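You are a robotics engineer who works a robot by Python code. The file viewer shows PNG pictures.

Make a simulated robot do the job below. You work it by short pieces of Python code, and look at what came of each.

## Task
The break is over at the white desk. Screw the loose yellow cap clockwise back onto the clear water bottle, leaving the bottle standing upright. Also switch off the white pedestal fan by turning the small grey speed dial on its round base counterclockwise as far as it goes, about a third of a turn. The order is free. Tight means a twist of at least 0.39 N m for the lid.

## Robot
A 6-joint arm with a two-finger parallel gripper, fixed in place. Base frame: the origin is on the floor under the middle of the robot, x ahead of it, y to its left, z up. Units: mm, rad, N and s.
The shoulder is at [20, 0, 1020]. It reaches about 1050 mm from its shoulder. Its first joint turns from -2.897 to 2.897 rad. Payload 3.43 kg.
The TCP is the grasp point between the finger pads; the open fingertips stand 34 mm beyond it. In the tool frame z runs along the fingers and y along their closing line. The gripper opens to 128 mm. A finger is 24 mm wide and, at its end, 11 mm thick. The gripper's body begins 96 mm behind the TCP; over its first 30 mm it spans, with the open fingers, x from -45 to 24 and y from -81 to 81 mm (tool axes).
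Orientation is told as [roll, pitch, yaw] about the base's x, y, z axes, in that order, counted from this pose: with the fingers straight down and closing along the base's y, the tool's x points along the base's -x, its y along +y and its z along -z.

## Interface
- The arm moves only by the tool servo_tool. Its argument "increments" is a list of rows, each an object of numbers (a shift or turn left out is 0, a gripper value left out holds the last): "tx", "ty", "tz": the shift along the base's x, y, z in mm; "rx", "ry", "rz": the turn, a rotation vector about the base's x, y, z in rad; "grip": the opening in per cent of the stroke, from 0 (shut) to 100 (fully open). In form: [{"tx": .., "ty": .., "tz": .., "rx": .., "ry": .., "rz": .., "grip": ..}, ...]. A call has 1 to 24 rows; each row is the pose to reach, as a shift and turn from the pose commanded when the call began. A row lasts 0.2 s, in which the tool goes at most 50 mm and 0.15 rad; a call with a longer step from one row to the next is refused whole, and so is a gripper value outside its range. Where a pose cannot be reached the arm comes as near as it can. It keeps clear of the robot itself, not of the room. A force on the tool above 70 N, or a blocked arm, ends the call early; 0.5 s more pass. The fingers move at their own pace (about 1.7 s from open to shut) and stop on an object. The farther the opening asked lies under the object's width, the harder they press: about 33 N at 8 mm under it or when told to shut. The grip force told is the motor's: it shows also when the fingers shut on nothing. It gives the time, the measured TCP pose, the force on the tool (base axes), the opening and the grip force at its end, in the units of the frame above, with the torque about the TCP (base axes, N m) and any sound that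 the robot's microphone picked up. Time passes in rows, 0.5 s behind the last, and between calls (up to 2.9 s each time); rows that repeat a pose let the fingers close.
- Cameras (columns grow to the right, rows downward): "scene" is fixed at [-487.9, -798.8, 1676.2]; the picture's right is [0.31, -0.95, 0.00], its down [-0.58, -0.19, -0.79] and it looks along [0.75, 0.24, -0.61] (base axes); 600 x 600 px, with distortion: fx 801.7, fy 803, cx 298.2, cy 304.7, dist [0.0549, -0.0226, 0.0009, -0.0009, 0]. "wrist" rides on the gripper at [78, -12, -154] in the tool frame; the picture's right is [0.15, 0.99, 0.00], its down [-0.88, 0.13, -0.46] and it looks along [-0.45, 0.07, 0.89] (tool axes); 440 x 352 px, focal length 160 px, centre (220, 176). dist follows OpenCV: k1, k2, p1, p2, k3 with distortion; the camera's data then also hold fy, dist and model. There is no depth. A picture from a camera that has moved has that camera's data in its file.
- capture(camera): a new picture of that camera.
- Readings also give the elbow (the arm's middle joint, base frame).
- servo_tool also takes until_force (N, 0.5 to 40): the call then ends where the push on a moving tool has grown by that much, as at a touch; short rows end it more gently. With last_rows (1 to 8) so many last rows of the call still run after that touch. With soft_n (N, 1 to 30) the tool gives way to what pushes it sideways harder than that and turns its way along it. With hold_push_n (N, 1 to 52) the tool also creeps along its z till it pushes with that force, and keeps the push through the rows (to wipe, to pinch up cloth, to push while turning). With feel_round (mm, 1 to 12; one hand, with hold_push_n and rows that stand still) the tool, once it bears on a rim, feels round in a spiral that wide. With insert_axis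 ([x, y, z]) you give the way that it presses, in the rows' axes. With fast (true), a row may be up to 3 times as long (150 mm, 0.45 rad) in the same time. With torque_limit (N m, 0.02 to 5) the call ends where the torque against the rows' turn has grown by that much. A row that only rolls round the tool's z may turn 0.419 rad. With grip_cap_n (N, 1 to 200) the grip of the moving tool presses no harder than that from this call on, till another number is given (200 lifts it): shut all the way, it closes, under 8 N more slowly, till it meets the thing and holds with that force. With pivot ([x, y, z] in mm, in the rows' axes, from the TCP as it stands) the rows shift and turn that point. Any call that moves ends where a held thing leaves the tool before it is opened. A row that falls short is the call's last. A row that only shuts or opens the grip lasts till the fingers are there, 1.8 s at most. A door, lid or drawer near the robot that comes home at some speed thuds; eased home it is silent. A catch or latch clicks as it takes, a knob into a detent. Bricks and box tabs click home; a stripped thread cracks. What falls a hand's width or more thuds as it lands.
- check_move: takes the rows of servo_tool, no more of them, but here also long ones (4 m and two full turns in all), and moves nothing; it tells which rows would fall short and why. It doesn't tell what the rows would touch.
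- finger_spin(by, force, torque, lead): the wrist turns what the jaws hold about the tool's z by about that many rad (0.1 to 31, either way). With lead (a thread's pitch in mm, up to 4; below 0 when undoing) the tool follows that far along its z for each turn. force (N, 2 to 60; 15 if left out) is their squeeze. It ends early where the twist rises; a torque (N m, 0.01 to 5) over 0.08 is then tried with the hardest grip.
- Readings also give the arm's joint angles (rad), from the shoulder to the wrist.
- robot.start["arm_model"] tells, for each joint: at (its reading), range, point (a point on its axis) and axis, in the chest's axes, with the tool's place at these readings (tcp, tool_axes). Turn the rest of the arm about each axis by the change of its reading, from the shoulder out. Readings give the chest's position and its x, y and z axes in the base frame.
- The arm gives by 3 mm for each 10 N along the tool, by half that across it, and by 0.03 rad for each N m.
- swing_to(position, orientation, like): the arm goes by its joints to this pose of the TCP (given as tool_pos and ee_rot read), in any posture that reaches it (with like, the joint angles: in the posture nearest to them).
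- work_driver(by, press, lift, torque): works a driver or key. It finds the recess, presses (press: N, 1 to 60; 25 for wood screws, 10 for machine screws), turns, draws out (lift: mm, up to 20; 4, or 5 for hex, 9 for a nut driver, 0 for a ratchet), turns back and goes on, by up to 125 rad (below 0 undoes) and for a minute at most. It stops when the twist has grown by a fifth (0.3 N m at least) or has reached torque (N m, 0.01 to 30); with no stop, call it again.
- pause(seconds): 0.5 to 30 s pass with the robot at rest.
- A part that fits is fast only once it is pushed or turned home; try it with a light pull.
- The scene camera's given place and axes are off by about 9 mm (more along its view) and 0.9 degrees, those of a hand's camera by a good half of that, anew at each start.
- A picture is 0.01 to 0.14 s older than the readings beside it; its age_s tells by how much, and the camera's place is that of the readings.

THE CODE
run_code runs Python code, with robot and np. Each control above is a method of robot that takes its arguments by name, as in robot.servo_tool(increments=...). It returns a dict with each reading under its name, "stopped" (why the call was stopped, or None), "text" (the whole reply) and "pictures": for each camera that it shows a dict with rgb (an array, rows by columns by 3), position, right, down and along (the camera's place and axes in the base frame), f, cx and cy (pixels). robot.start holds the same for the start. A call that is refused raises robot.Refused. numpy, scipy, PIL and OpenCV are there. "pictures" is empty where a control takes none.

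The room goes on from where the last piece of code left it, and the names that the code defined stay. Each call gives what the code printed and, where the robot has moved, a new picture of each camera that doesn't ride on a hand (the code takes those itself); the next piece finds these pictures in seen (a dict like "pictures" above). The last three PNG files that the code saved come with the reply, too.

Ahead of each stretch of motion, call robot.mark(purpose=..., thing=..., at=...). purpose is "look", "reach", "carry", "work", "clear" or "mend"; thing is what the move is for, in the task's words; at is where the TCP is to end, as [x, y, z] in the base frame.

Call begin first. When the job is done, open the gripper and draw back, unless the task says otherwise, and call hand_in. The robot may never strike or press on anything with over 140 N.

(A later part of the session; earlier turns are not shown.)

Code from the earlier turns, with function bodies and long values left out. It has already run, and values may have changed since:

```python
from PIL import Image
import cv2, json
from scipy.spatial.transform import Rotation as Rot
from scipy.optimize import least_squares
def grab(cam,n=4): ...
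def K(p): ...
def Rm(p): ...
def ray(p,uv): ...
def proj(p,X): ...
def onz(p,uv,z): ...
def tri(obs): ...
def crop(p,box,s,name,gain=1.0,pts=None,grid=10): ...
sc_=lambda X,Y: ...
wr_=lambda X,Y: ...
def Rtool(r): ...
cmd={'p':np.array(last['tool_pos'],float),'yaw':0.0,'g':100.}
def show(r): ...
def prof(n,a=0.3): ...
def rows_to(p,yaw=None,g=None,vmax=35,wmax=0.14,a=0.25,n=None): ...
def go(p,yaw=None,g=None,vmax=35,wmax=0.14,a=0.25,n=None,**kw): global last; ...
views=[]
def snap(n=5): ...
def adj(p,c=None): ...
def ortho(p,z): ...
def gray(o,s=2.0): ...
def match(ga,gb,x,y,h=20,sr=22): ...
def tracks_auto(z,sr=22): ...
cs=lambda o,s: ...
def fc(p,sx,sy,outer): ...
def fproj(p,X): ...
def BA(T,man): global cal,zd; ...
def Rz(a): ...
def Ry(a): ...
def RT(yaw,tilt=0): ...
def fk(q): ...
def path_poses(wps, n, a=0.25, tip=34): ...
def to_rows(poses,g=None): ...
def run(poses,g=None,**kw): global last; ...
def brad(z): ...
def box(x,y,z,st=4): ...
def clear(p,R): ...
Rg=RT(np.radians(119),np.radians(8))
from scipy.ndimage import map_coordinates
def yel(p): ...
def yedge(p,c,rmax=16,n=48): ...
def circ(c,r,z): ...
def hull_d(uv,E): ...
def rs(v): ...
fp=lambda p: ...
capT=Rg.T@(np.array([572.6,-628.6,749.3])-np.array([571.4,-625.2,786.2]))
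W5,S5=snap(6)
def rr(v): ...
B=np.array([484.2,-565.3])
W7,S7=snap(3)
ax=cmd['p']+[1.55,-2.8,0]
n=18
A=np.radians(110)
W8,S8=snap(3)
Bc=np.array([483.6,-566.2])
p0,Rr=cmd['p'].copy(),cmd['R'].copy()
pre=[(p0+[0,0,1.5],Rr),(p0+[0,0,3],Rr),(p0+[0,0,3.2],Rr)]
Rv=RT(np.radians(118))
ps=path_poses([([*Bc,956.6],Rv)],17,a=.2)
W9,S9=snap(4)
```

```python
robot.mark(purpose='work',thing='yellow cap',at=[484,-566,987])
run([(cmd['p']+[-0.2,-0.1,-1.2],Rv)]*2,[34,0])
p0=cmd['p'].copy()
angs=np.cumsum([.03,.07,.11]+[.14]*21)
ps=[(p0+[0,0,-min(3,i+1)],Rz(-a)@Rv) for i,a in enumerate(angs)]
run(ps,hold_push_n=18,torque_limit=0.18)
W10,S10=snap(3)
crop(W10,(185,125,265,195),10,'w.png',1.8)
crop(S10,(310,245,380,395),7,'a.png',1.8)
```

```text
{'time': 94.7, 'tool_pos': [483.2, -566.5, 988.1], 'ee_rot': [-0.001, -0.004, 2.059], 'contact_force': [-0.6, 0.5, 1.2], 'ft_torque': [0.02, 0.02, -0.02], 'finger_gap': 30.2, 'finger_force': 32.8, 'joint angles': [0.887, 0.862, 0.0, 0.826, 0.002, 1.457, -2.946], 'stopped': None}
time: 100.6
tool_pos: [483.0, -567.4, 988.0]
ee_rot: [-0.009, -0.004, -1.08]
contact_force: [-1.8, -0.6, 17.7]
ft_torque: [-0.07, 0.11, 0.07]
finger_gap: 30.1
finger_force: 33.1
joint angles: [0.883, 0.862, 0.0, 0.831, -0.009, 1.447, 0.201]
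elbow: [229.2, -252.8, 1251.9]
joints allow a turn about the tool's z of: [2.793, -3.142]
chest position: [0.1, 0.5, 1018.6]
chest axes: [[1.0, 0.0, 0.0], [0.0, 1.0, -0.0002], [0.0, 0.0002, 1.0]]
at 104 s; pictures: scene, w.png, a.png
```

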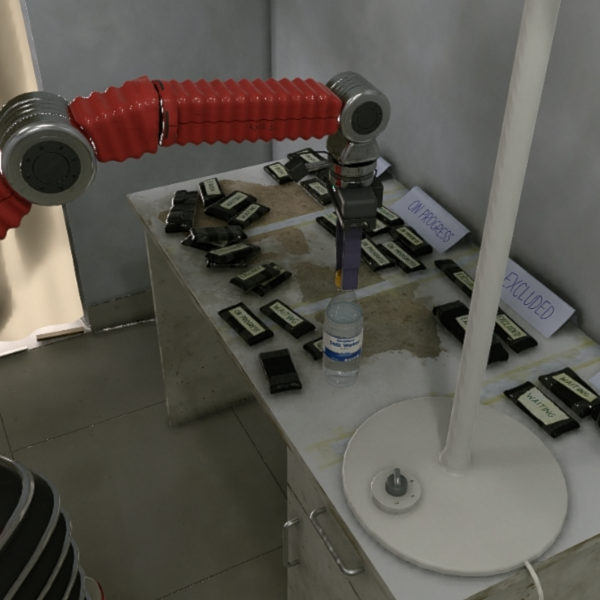

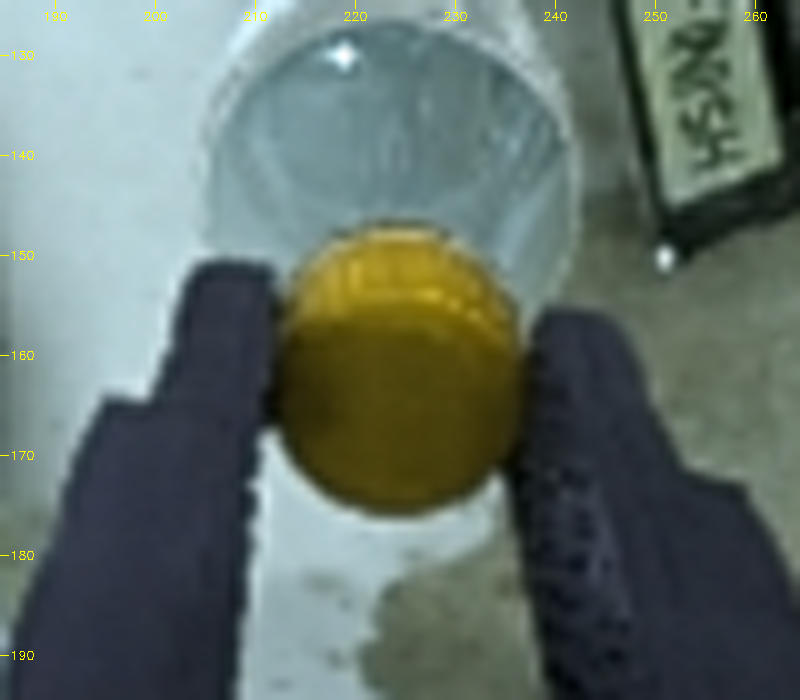

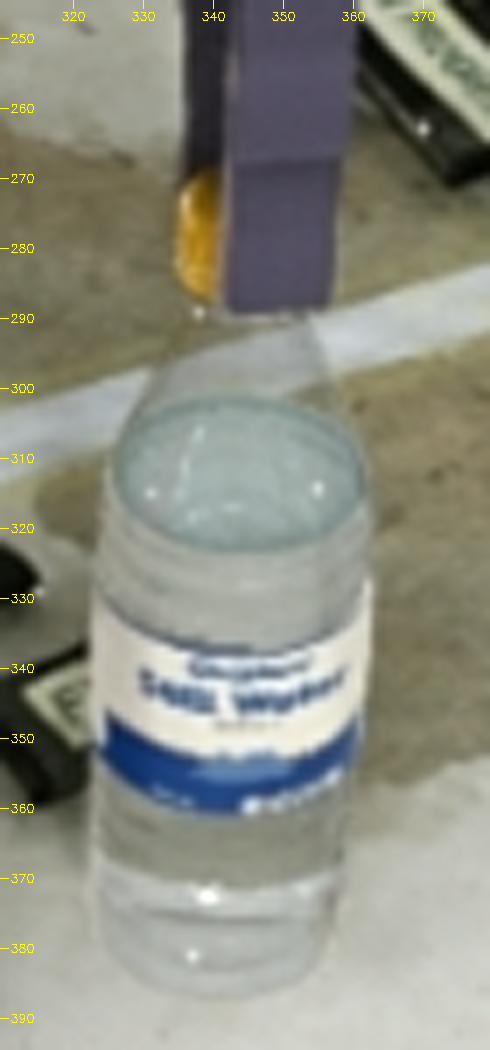

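```python
rows=[dict(rz=0.0)]*5+[dict(rz=-0.035*(i+1)) for i in range(8)]
last=robot.servo_tool(increments=rows,hold_push_n=44,torque_limit=0.40); print(last['text'])
W11,S11=snap(2)
crop(W11,(185,125,265,195),10,'w.png',1.8)
crop(S11,(310,245,380,395),7,'a.png',1.8)
```

```text
time: 110.2
tool_pos: [484.1, -567.0, 982.2]
ee_rot: [0.003, -0.012, -1.361]
contact_force: [-0.2, 0.0, 42.0]
ft_torque: [0.03, 0.06, 0.34]
finger_gap: 30.7
finger_force: 33.0
joint angles: [0.885, 0.855, 0.0, 0.857, -0.002, 1.417, 0.475]
elbow: [226.4, -253.4, 1249.5]
joints allow a turn about the tool's z of: [2.443, -3.491]
chest position: [-0.3, 0.8, 1018.6]
chest axes: [[1.0, 0.0, 0.0004], [0.0, 1.0, -0.0005], [-0.0004, 0.0005, 1.0]]
at 112 s; pictures: scene, w.png, a.png
```

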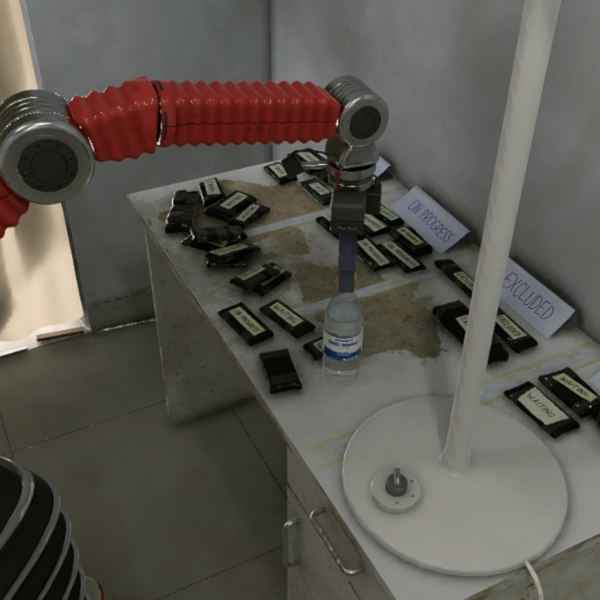

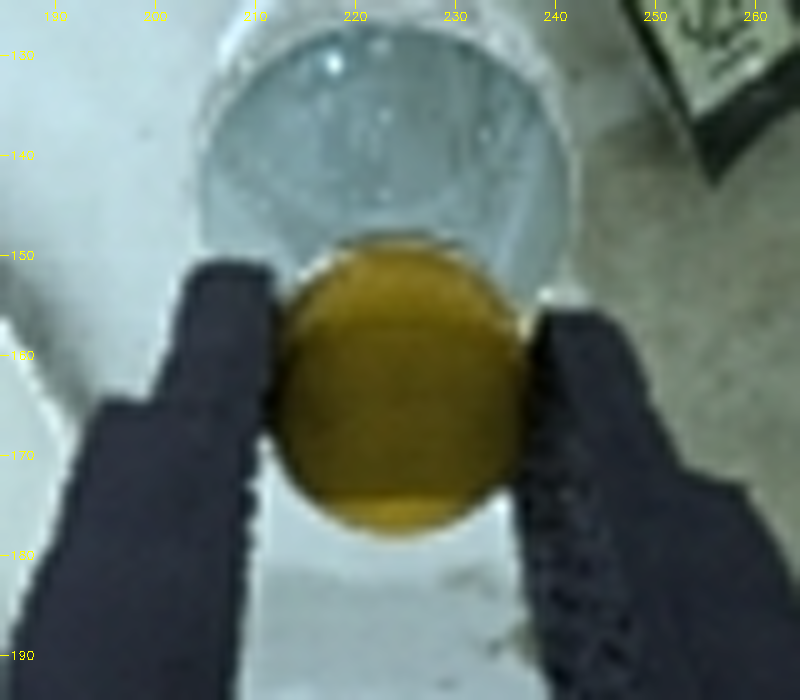

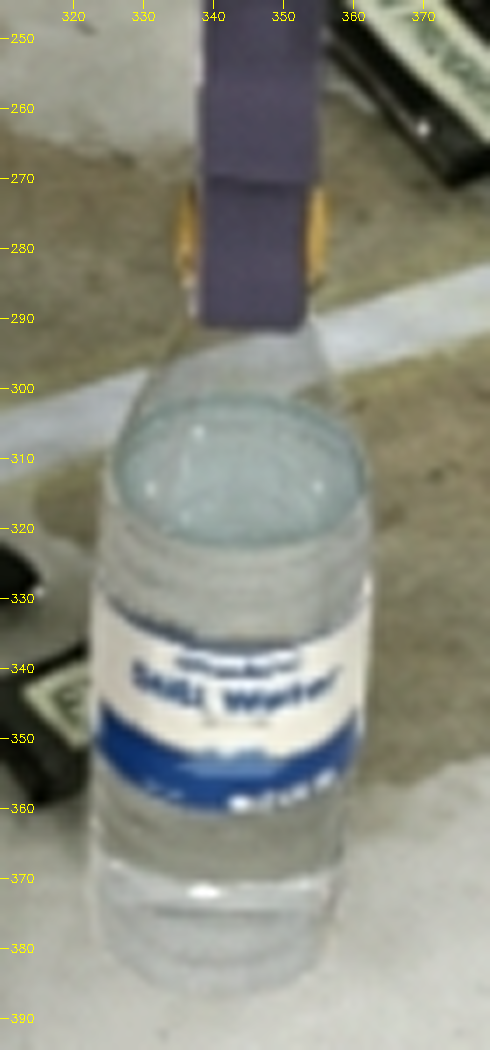

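```python
def unwrap(p,c=None,r=32.0):
    c=B if c is None else c
    a=np.radians(np.arange(130,258,0.5)); z=np.arange(862,806,-0.5)
    aa,zz=np.meshgrid(a,z); X=np.stack([c[0]+r*np.cos(aa.ravel()),c[1]+r*np.sin(aa.ravel()),zz.ravel()],1)
    uv=proj(adj(p),X).reshape(aa.shape+(2,)).astype(np.float32)
    return cv2.remap(p['rgb'].astype(np.float32),uv[...,0],uv[...,1],cv2.INTER_CUBIC)
def brot(p,q,m=30):
    hpz=lambda u:(lambda g:cv2.GaussianBlur(g,(0,0),2.5)-cv2.blur(g,(61,1)))(u[...,0])
    a,b=hpz(unwrap(p)),hpz(unwrap(q))
    M=cv2.matchTemplate(b,a[4:-4,m+20:-m-20],cv2.TM_CCOEFF_NORMED); j,i=np.unravel_index(M.argmax(),M.shape)
    d=0 if i in(0,M.shape[1]-1) else .5*(M[j,i-1]-M[j,i+1])/(M[j,i-1]+M[j,i+1]-2*M[j,i])
    return round((i+d-m-20)*.5,1),round(float(M.max()),2)
print(brot(S5,S7),brot(S7,S8),brot(S8,S9),brot(S9,S10,50),brot(S10,S11))
Image.fromarray(np.clip(np.vstack([unwrap(p) for p in(S5,S9,S10,S11)])*1.7,0,255).astype(np.uint8)).resize((512,896)).save('a.png')
def strip(ps,box,s,name,gain=1.8):
    x0,y0,x1,y1=box
    Image.fromarray(np.hstack([cv2.resize(np.clip(p['rgb'][y0:y1,x0:x1]*gain,0,255).astype(np.uint8),None,fx=s,fy=s,interpolation=cv2.INTER_CUBIC) for p in ps])).save(name)
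strip([W9,W10,W11],(204,140,246,184),12,'w.png')
strip([S5,S8,S11],(328,260,364,298),14,'b.png')
for q in([0.887, 0.86, 0.0, 0.826, 0.003, 1.457, -2.948],[0.887, 0.862, 0.0, 0.826, 0.002, 1.457, -2.946],[0.883, 0.862, 0.0, 0.831, -0.009, 1.447, 0.201],last['joint angles']): print(fk(q)[0])
```

```text
(np.float64(-0.8), 0.91) (np.float64(-3.1), 0.93) (np.float64(0.3), 0.99) (np.float64(-24.2), 0.9) (np.float64(-4.7), 0.9)
[ 482.4913 -566.4613  992.1811]
[ 482.2617 -566.5746  990.7181]
[ 483.1761 -567.3187  988.71  ]
[ 483.974  -567.8382  983.351 ]
at 112 s; pictures: a.png, w.png, b.png
```

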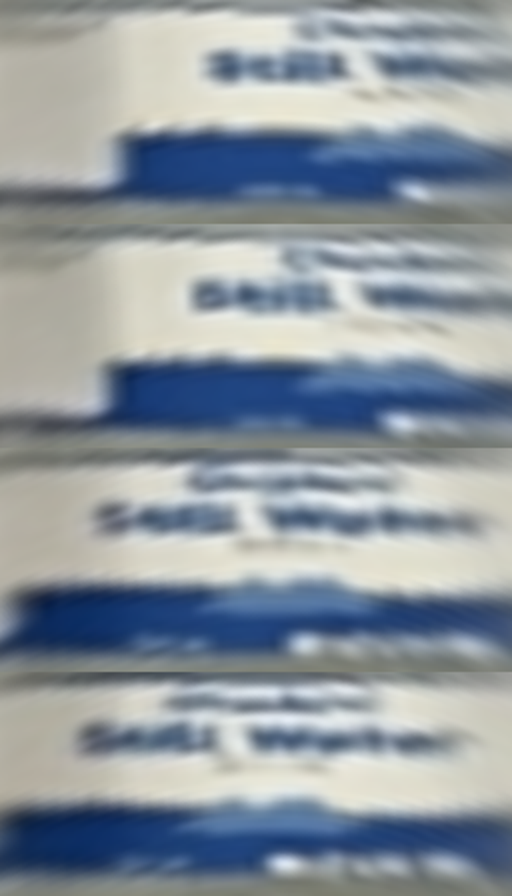

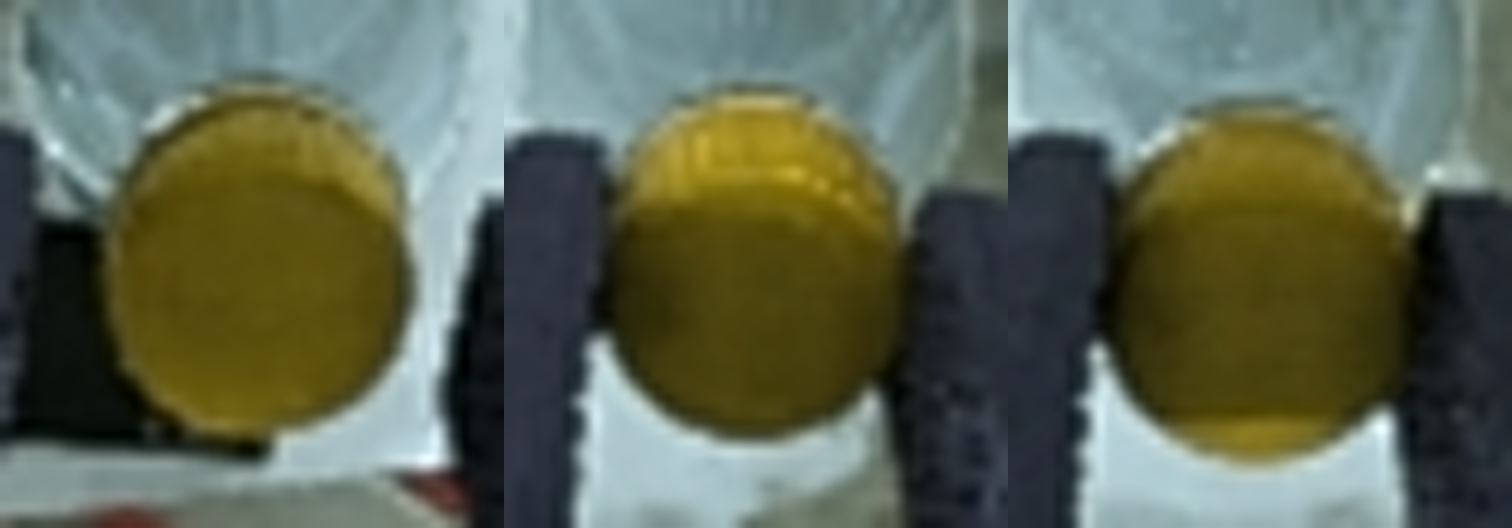

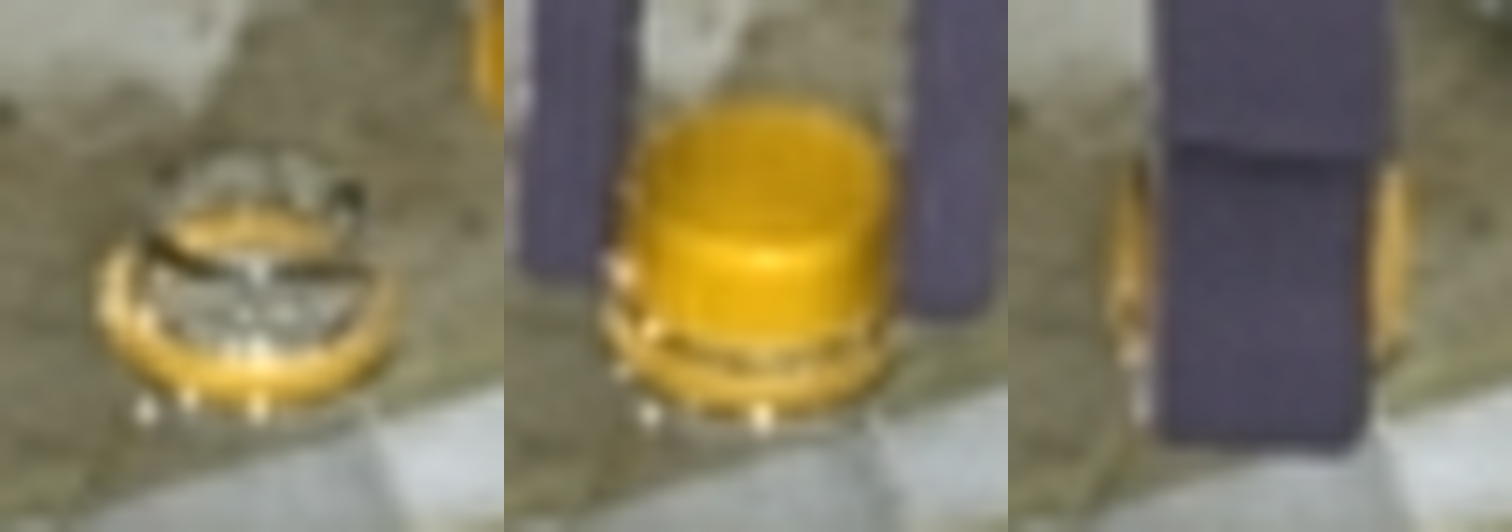

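```python
r=robot.pause(seconds=0.5); show(r); print(fk(r['joint angles'])[0])
Fz=r['contact_force'][2]
robot.mark(purpose='mend',thing='yellow cap',at=[484,-567,990])
up=max(0,Fz*0.3-1.0)
last=robot.servo_tool(increments=[dict(tz=up*s_) for s_ in(.2,.55,.85,1)]); show(last); print(fk(last['joint angles'])[0])
```

```text
{'time': 114.9, 'tool_pos': [484.1, -567.1, 982.0], 'ee_rot': [0.003, -0.011, -1.369], 'contact_force': [0.6, 0.5, 42.5], 'ft_torque': [-0.03, 0.0, 0.06], 'finger_gap': 30.1, 'finger_force': 33.2, 'joint angles': [0.883, 0.855, 0.0, 0.859, -0.003, 1.415, 0.483], 'stopped': None}
[ 484.8958 -567.0399  982.5453]
{'time': 116.3, 'tool_pos': [484.0, -566.8, 982.1], 'ee_rot': [0.001, -0.011, -1.364], 'contact_force': [-0.1, -1.5, 21.5], 'ft_torque': [-0.12, 0.12, 0.0], 'finger_gap': 30.1, 'finger_force': 33.3, 'joint angles': [0.883, 0.855, 0.0, 0.859, -0.003, 1.417, 0.483], 'stopped': None}
[ 484.5769 -566.6521  982.5393]
at 117 s; pictures: scene
```

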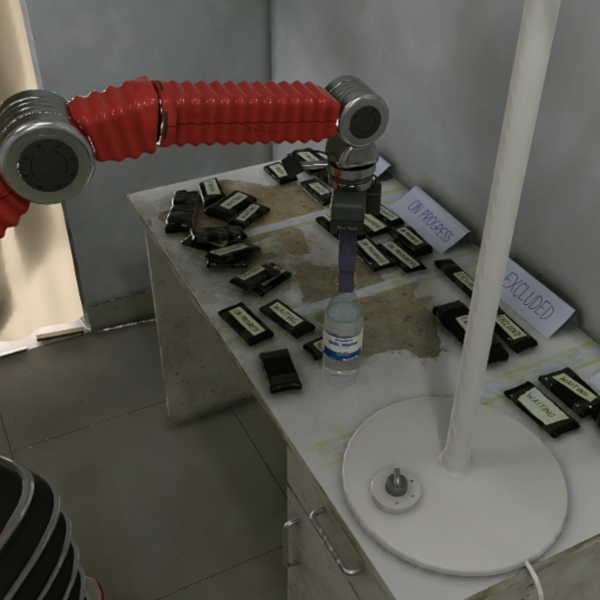

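```python
W12,S12=snap(3)
print(brot(S10,S11),brot(S11,S12),brot(S10,S12))
strip([W10,W11,W12],(204,140,246,184),12,'w.png')
strip([S10,S11,S12],(318,260,368,390),8,'b.png')
r=robot.pause(seconds=0.5); show(r)
```

```text
(np.float64(-4.7), 0.9) (np.float64(-0.2), 0.99) (np.float64(-4.9), 0.9)
{'time': 122.8, 'tool_pos': [484.1, -566.5, 982.0], 'ee_rot': [-0.002, -0.011, -1.369], 'contact_force': [0.0, -1.0, 20.3], 'ft_torque': [-0.1, 0.26, -0.09], 'finger_gap': 30.1, 'finger_force': 33.1, 'joint angles': [0.881, 0.857, 0.0, 0.855, -0.007, 1.422, 0.49], 'stopped': None}
at 123 s; pictures: scene, w.png, b.png
```

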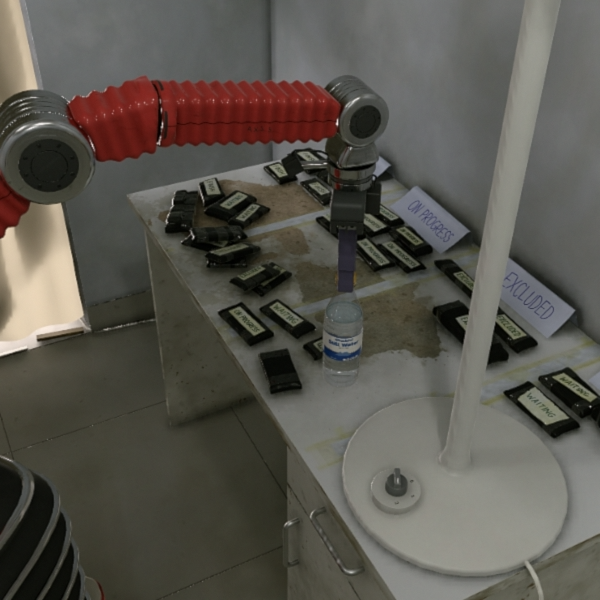

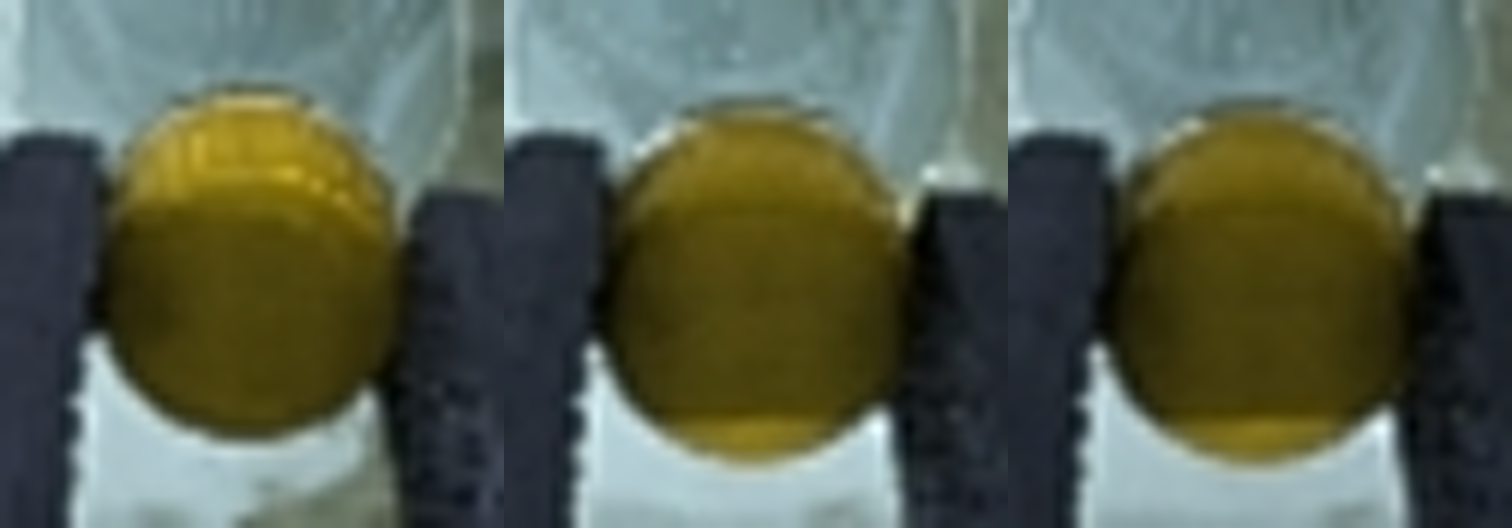

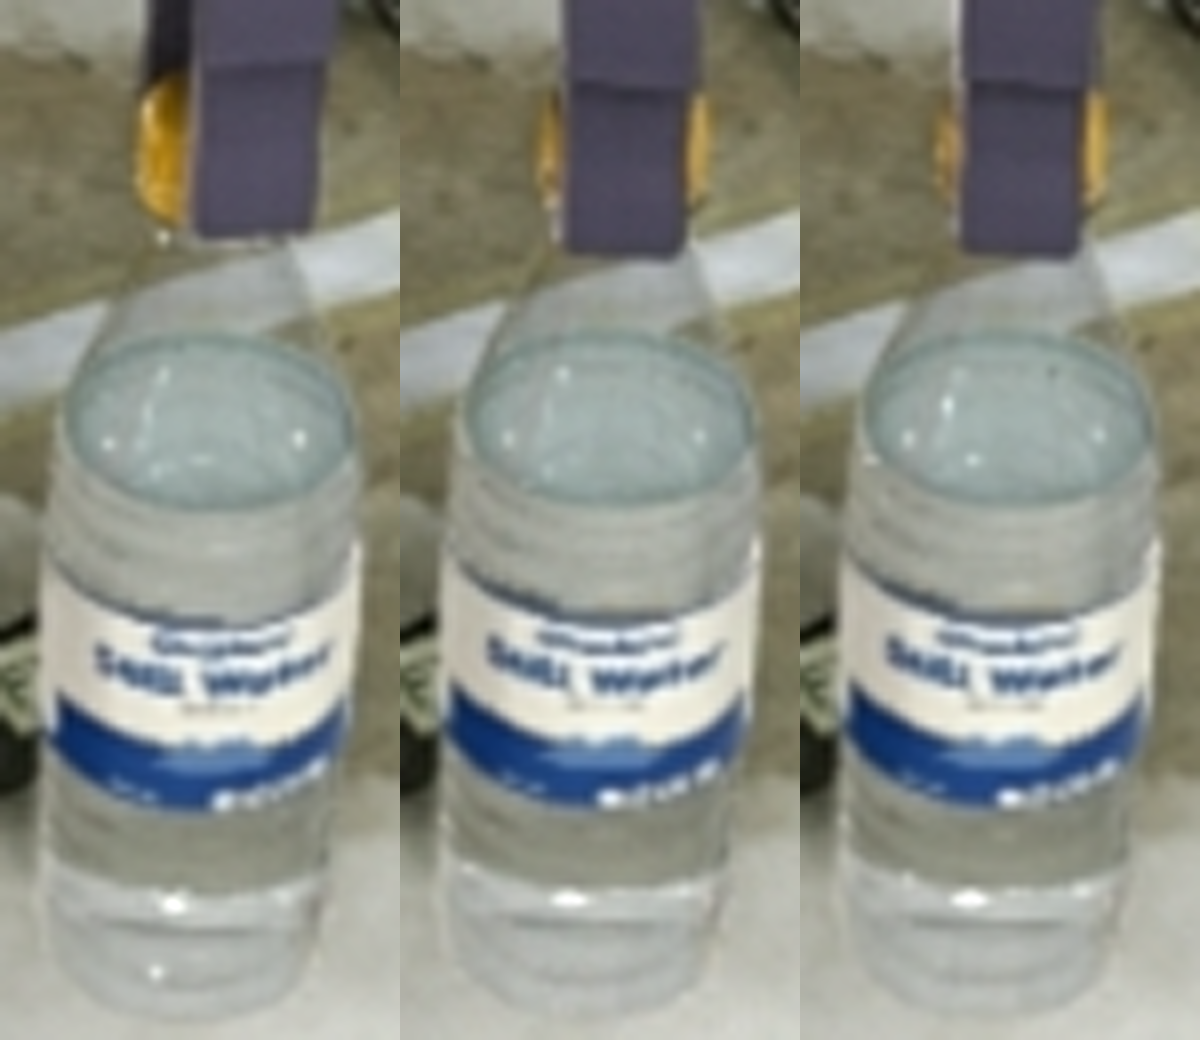

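```python
last=robot.servo_tool(increments=[dict(tz=3),dict(tz=7),dict(tz=9,grip=32),dict(tz=10),dict(tz=11),dict(tz=14),dict(tz=17),dict(tz=19)]); show(last); print(fk(last['joint angles'])[0])
W13,S13=snap(3)
print(brot(S12,S13))
crop(W13,(185,125,265,195),10,'w.png',1.8,pts=proj(adj(W13),circ(W13['tp'],15.1,964.8)))
strip([S12,S13],(318,260,368,390),7,'b.png')
```

```text
{'time': 126.9, 'tool_pos': [483.6, -566.6, 990.1], 'ee_rot': [0.001, 0.002, -1.368], 'contact_force': [-0.3, 0.1, -0.1], 'ft_torque': [0.02, -0.01, 0.03], 'finger_gap': 41.6, 'finger_force': 0.0, 'joint angles': [0.887, 0.862, 0.0, 0.824, 0.002, 1.456, 0.483], 'stopped': None}
[ 482.7554 -567.0893  991.5241]
(np.float64(0.4), 0.99)
at 130 s; pictures: scene, w.png, b.png
```

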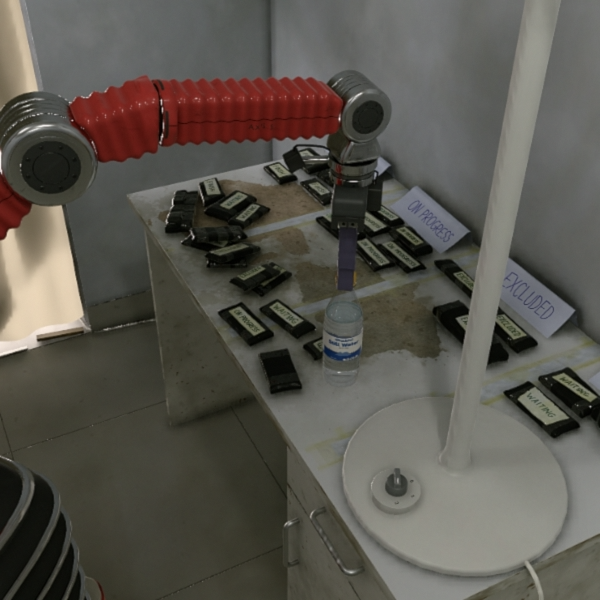

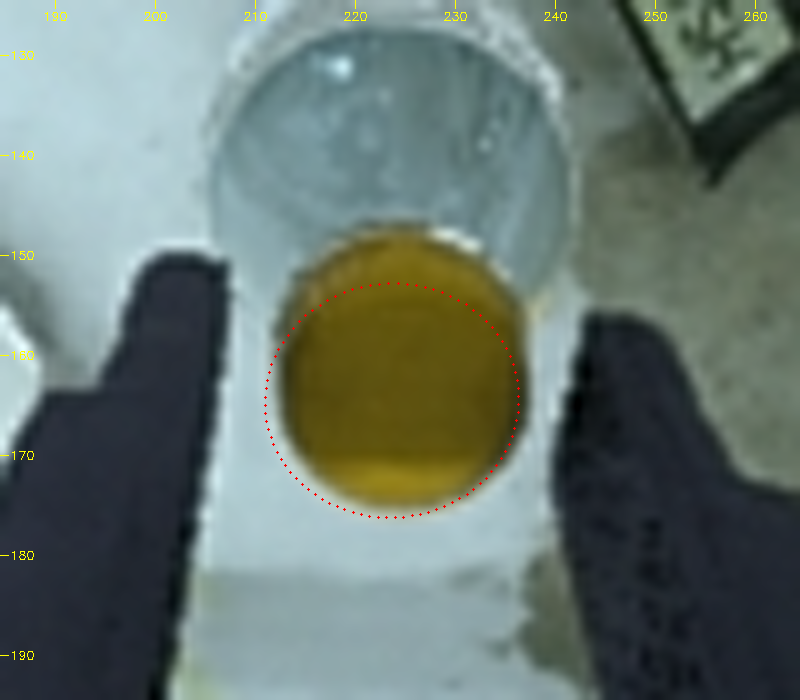

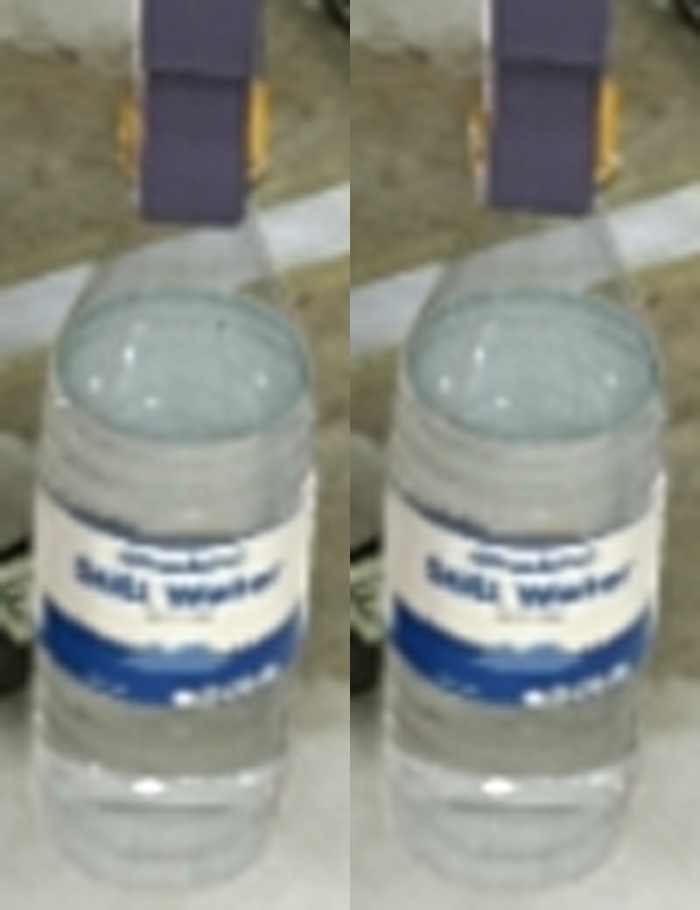

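```python
robot.mark(purpose='work',thing='yellow cap',at=[484,-566,989])
last=robot.servo_tool(increments=[dict(tx=.65,ty=.8),dict(tx=.65,ty=.8,grip=0)]); show(last); print(fk(last['joint angles'])[0])
rows=[dict(tz=-5),dict(tz=-11),dict(tz=-13),dict(tz=-13),dict(tz=-13)]+[dict(tz=-13,rz=-0.04*(i+1)) for i in range(7)]
last=robot.servo_tool(increments=rows,hold_push_n=37,torque_limit=0.44); print(last['text']); print(fk(last['joint angles'])[0])
W14,S14=snap(2)
print(brot(S13,S14))
strip([W13,W14],(204,140,246,184),12,'w.png')
strip([S13,S14],(318,260,368,390),7,'b.png')
```

```text
{'time': 131.4, 'tool_pos': [484.0, -566.7, 989.7], 'ee_rot': [0.001, 0.002, -1.368], 'contact_force': [0.1, -0.4, 0.2], 'ft_torque': [-0.06, 0.0, 0.02], 'finger_gap': 30.5, 'finger_force': 33.2, 'joint angles': [0.885, 0.864, 0.0, 0.822, 0.0, 1.457, 0.483], 'stopped': None}
[ 483.6332 -566.6379  990.8664]
time: 135.3
tool_pos: [484.6, -567.7, 988.2]
ee_rot: [0.009, -0.01, -1.642]
contact_force: [-1.0, 0.2, 38.1]
ft_torque: [-0.08, 0.11, 0.32]
finger_gap: 30.5
finger_force: 33.0
joint angles: [0.885, 0.853, 0.0, 0.845, -0.002, 1.431, 0.757]
elbow: [228.0, -251.1, 1251.8]
joints allow a turn about the tool's z of: [2.094, -3.665]
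chest position: [-0.3, 0.7, 1018.6]
chest axes: [[1.0, 0.0, 0.0003], [0.0, 1.0, -0.0004], [-0.0003, 0.0004, 1.0]]
[ 483.8149 -567.6366  989.6506]
(np.float64(-13.4), 0.9)
at 138 s; pictures: scene, w.png, b.png
```

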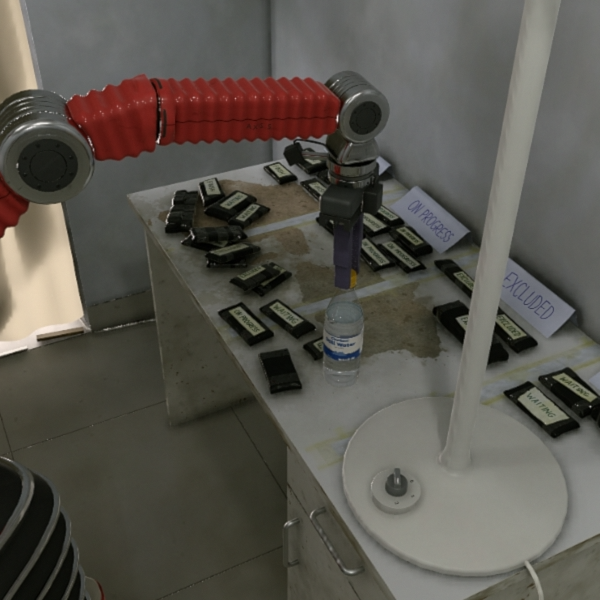

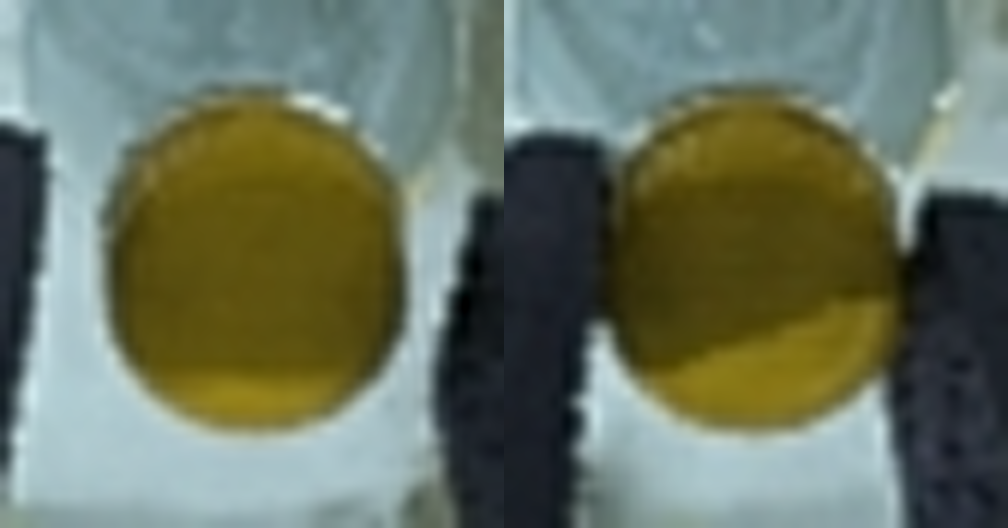

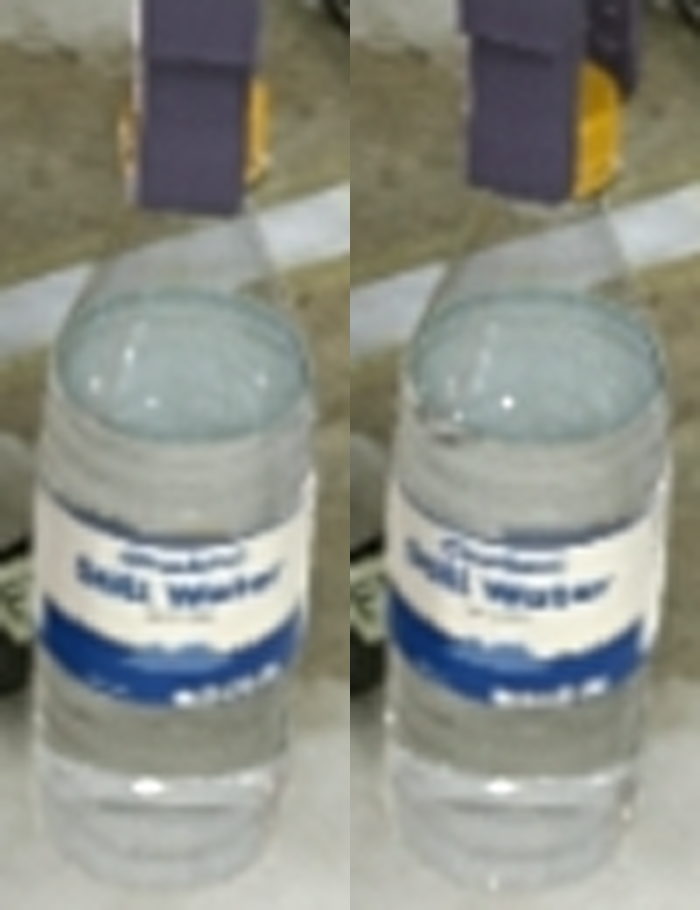

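```python
rows=[dict(tz=-2),dict(tz=-4.5),dict(tz=-6.5)]+[dict(tz=-6.5-0.2*(i+1),rz=-0.035*(i+1)) for i in range(4)]
last=robot.servo_tool(increments=rows,torque_limit=0.5); print(last['text']); print(fk(last['joint angles'])[0])
W15,S15=snap(2)
print(brot(S14,S15))
strip([W14,W15],(204,140,246,184),12,'w.png')
strip([S14,S15],(318,260,368,390),7,'b.png')
```

```text
time: 141.6
tool_pos: [483.8, -566.9, 983.1]
ee_rot: [0.01, -0.011, -1.78]
contact_force: [-2.5, 0.3, 41.3]
ft_torque: [-0.05, 0.1, 0.36]
finger_gap: 30.6
finger_force: 33.4
joint angles: [0.885, 0.853, 0.0, 0.859, -0.002, 1.415, 0.894]
elbow: [228.0, -251.1, 1251.8]
joints allow a turn about the tool's z of: [2.094, -3.84]
chest position: [-1.2, 0.4, 1018.5]
chest axes: [[1.0, 0.0, 0.0004], [0.0, 1.0, -0.0005], [-0.0004, 0.0005, 1.0]]
[ 484.0139 -567.8757  984.0114]
(np.float64(-3.1), 0.94)
at 144 s; pictures: scene, w.png, b.png
```

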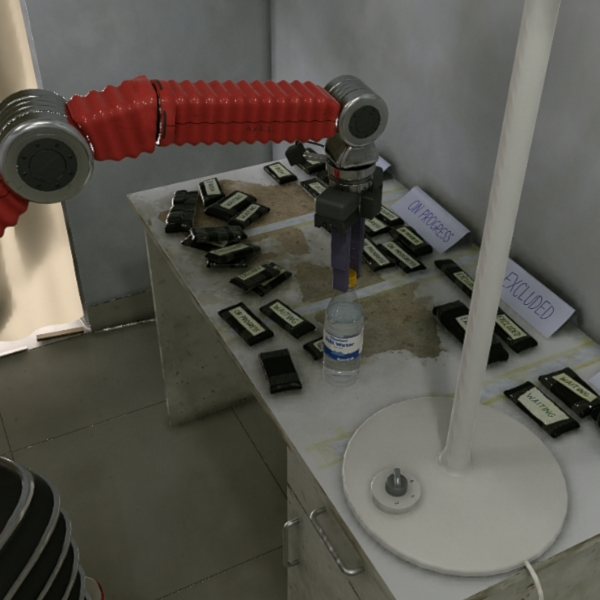

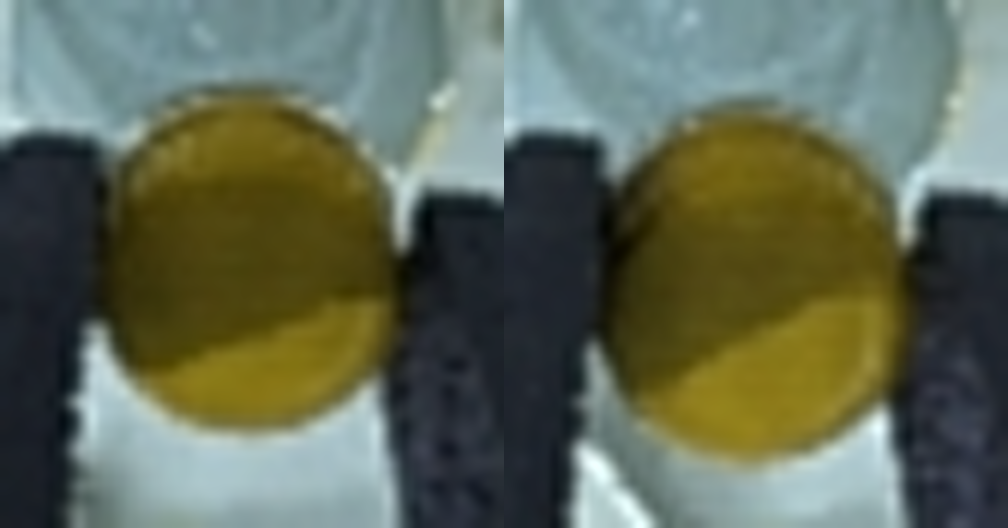

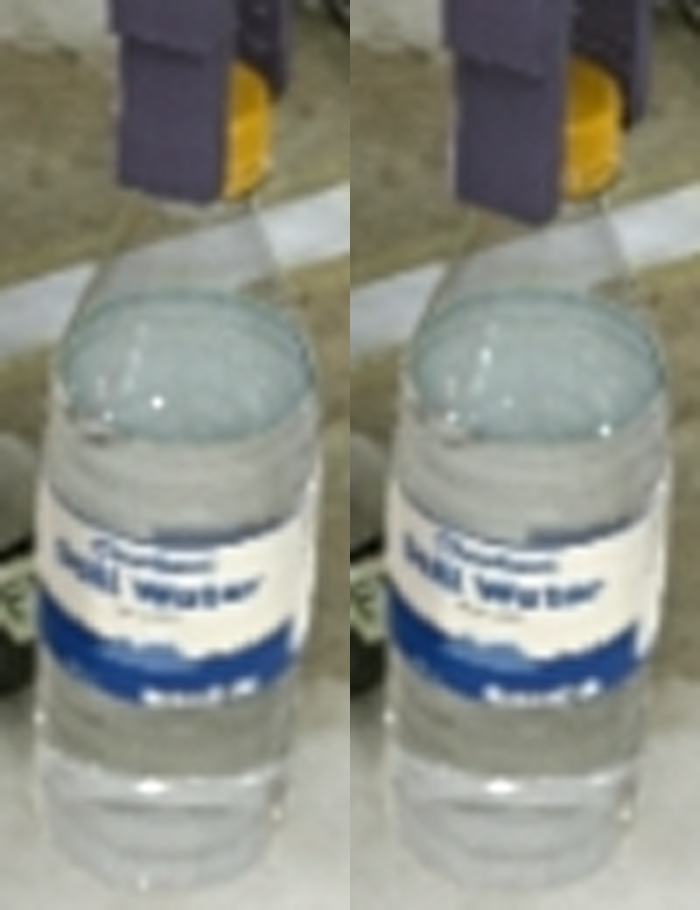

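```python
robot.mark(purpose='mend',thing='clear water bottle',at=[484,-567,1002])
rows=[dict(tz=4),dict(tz=11),dict(tz=18),dict(tz=21)]
rows+=[dict(tz=21.5,rz=float(0.95*s_)) for s_ in prof(9,.25)]
rows+=[dict(tz=23,rz=.95,grip=30),dict(tz=24,rz=.95),dict(tz=25,rz=.95),dict(tz=29,rz=.95),dict(tz=36,rz=.95),dict(tz=41,rz=.95),dict(tz=42.5,rz=.95)]
last=robot.servo_tool(increments=rows); show(last); print(fk(last['joint angles'])[0])
W16,S16=snap(4)
print(brot(S5,S16))
crop(W16,(185,125,265,195),12,'w.png',1.8,pts=proj(adj(W16),np.vstack([circ(W16['tp'],15.1,964.8),fp(W16)])))
strip([S5,S16],(318,250,372,390),7,'b.png')
```

```text
{'time': 148.4, 'tool_pos': [483.3, -566.3, 1004.2], 'ee_rot': [0.003, -0.002, -0.838], 'contact_force': [-0.3, 0.5, 0.7], 'ft_torque': [-0.03, -0.03, 0.0], 'finger_gap': 38.7, 'finger_force': 0.0, 'joint angles': [0.887, 0.855, 0.0, 0.801, 0.003, 1.482, -0.049], 'stopped': None}
[ 482.5521 -566.4674 1005.9261]
(np.float64(6.1), 0.82)
at 153 s; pictures: scene, w.png, b.png
```

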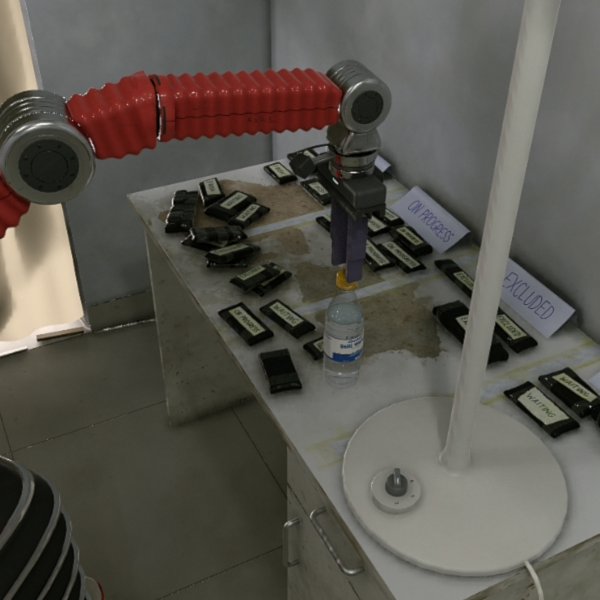

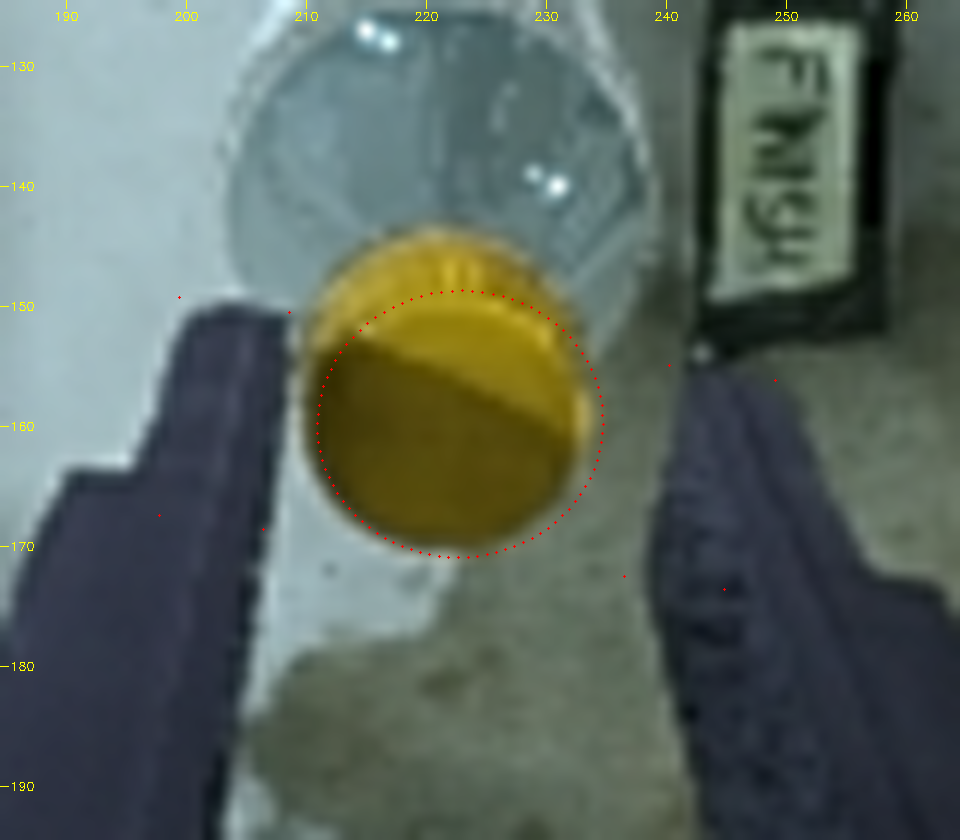

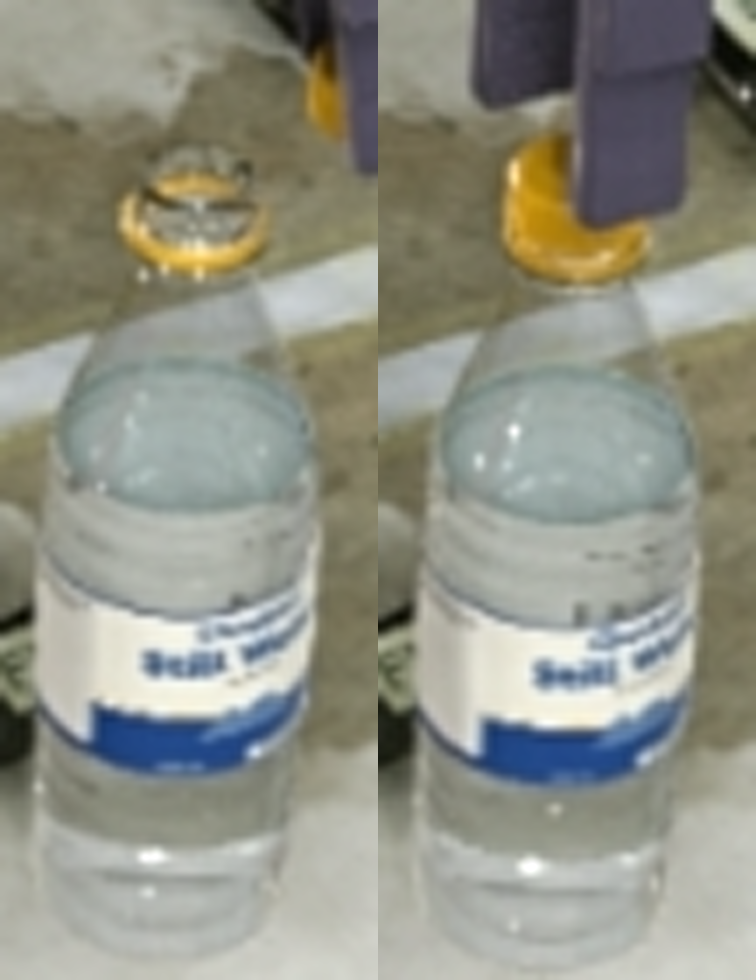

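```python
hpm=np.mean([w['tR'].T@(w['position']-w['tp']) for w,s in views],0); hRm=Rot.from_matrix([Rm(w)@w['tR'] for w,s in views]).mean().as_matrix(); print(hpm)
def fixed(w):
    q=dict(w); q['position']=w['tp']+w['tR']@hpm; q['right'],q['down'],q['along']=hRm@w['tR'].T; return adj(q)
def bedge(p,c,angs,r0=9,r1=15):
    Bc_=p['rgb'][...,2]; out=[]
    for a in np.radians(angs):
        r=np.arange(r0,r1,0.05); v=map_coordinates(Bc_,[c[1]+r*np.sin(a),c[0]+r*np.cos(a)],order=3)
        j=np.argmax(np.gradient(v)); out.append([c[0]+r[j]*np.cos(a),c[1]+r[j]*np.sin(a)])
    return np.array(out)
def capoff(w,c,zt=964.8,angs=np.arange(0,181,10)):
    E=bedge(w,c,angs); q=fixed(w)
    f=least_squares(lambda v:hull_d(proj(q,np.vstack([circ(v,14.3,zt),circ(v,15,zt-1.5),circ(v,15.1,zt-12)])),E),w['tp'][:2],loss='soft_l1',f_scale=.2)
    return f.x.round(2),(w['tR'].T@(np.array([*f.x,zt])-w['tp'])).round(2),np.median(abs(f.fun)).round(2)
print(capoff(W9,(225,164),966.3)); print(capoff(W10,(224,164),angs=np.arange(30,151,10))); print(capoff(W13,(225,163))); print(capoff(W14,(224,163),angs=np.arange(30,151,10))); print(capoff(W16,(221.6,159),angs=np.arange(0,161,10)))
```

```text
[  77.4826  -11.3788 -153.5604]
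(array([ 481.15, -566.6 ]), array([-0.47,  2.38, 25.  ]), np.float64(0.62))
(array([ 483.93, -567.63]), array([-0.55,  0.93, 23.19]), np.float64(0.08))
(array([ 485.32, -566.78]), array([-0.57,  1.62, 25.3 ]), np.float64(0.06))
(array([ 485.62, -567.89]), array([ 0.11,  0.82, 23.41]), np.float64(0.06))
(array([ 482.18, -568.59]), array([-0.88, -2.48, 39.39]), np.float64(0.07))
at 153 s; pictures: none, as the robot has not moved
```

```python
robot.mark(purpose='work',thing='yellow cap',at=[481.5,-568.7,998])
def rowp(tx,ty,tz,P,rz=0.,grip=None):
    # P: added push whose bending of the arm is levelled out, about the fingertips
    w=np.array([0.774,0.633,0])*0.00039*P
    R=Rot.from_rotvec(w)*Rot.from_rotvec([0,0,rz]); d=Rot.from_rotvec(w).apply([0,0,34])-[0,0,34]; v=R.as_rotvec()
    r=dict(tx=float(tx+d[0]),ty=float(ty+d[1]),tz=float(tz),rx=float(v[0]),ry=float(v[1]),rz=float(v[2]))
    if grip is not None: r['grip']=grip
    return r
rows=[rowp(-1,-1.3,0,0,grip=16.4),rowp(-1.85,-2.45,-0.5,0),rowp(-1.85,-2.45,-1.5,0),rowp(-1.85,-2.45,-3.5,0),rowp(-1.85,-2.45,-5.7,0)]
rows+=[rowp(-1.85-0.008*P,-2.45+0.004*P,-5.7-P/1.8,P) for P in(5,12,20,28,35,40)]
last=robot.servo_tool(increments=rows); print(last['text']); print(fk(last['joint angles'])[0])
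W17,S17=snap(2)
def cop(r):
    F=np.array(r['contact_force'])+[0,0,5]; Tq=np.array(r['ft_torque'])*1000; dz=749-r['tool_pos'][2]
    return 'desk',np.array([(dz*F[0]-Tq[1])/F[2],(Tq[0]+dz*F[1])/F[2]]).round(1),'cap',np.array([(-34*F[0]-Tq[1])/(F[2]-5),(Tq[0]-34*F[1])/(F[2]-5)]).round(1)
print(cop(last),brot(S16,S17))
strip([W16,W17],(204,140,246,184),12,'w.png')
strip([S16,S17],(318,250,372,390),7,'b.png')
```

```text
time: 155.6
tool_pos: [483.7, -568.4, 1000.1]
ee_rot: [-0.001, 0.006, -0.838]
contact_force: [-0.6, 0.5, 44.9]
ft_torque: [0.14, 0.09, -0.03]
finger_gap: 20.3
finger_force: 0.0
joint angles: [0.887, 0.878, 0.0, 0.771, -0.003, 1.497, -0.049]
elbow: [229.5, -258.0, 1246.0]
joints allow a turn about the tool's z of: [2.967, -2.967]
chest position: [0.1, 1.0, 1017.3]
chest axes: [[1.0, 0.0, 0.0005], [0.0, 1.0, -0.0006], [-0.0005, 0.0006, 1.0]]
[ 483.3919 -569.8749 1001.1725]
('desk', array([1.2, 0.3]), 'cap', array([-1.6,  2.7])) (np.float64(0.1), 1.0)
at 158 s; pictures: scene, w.png, b.png
```

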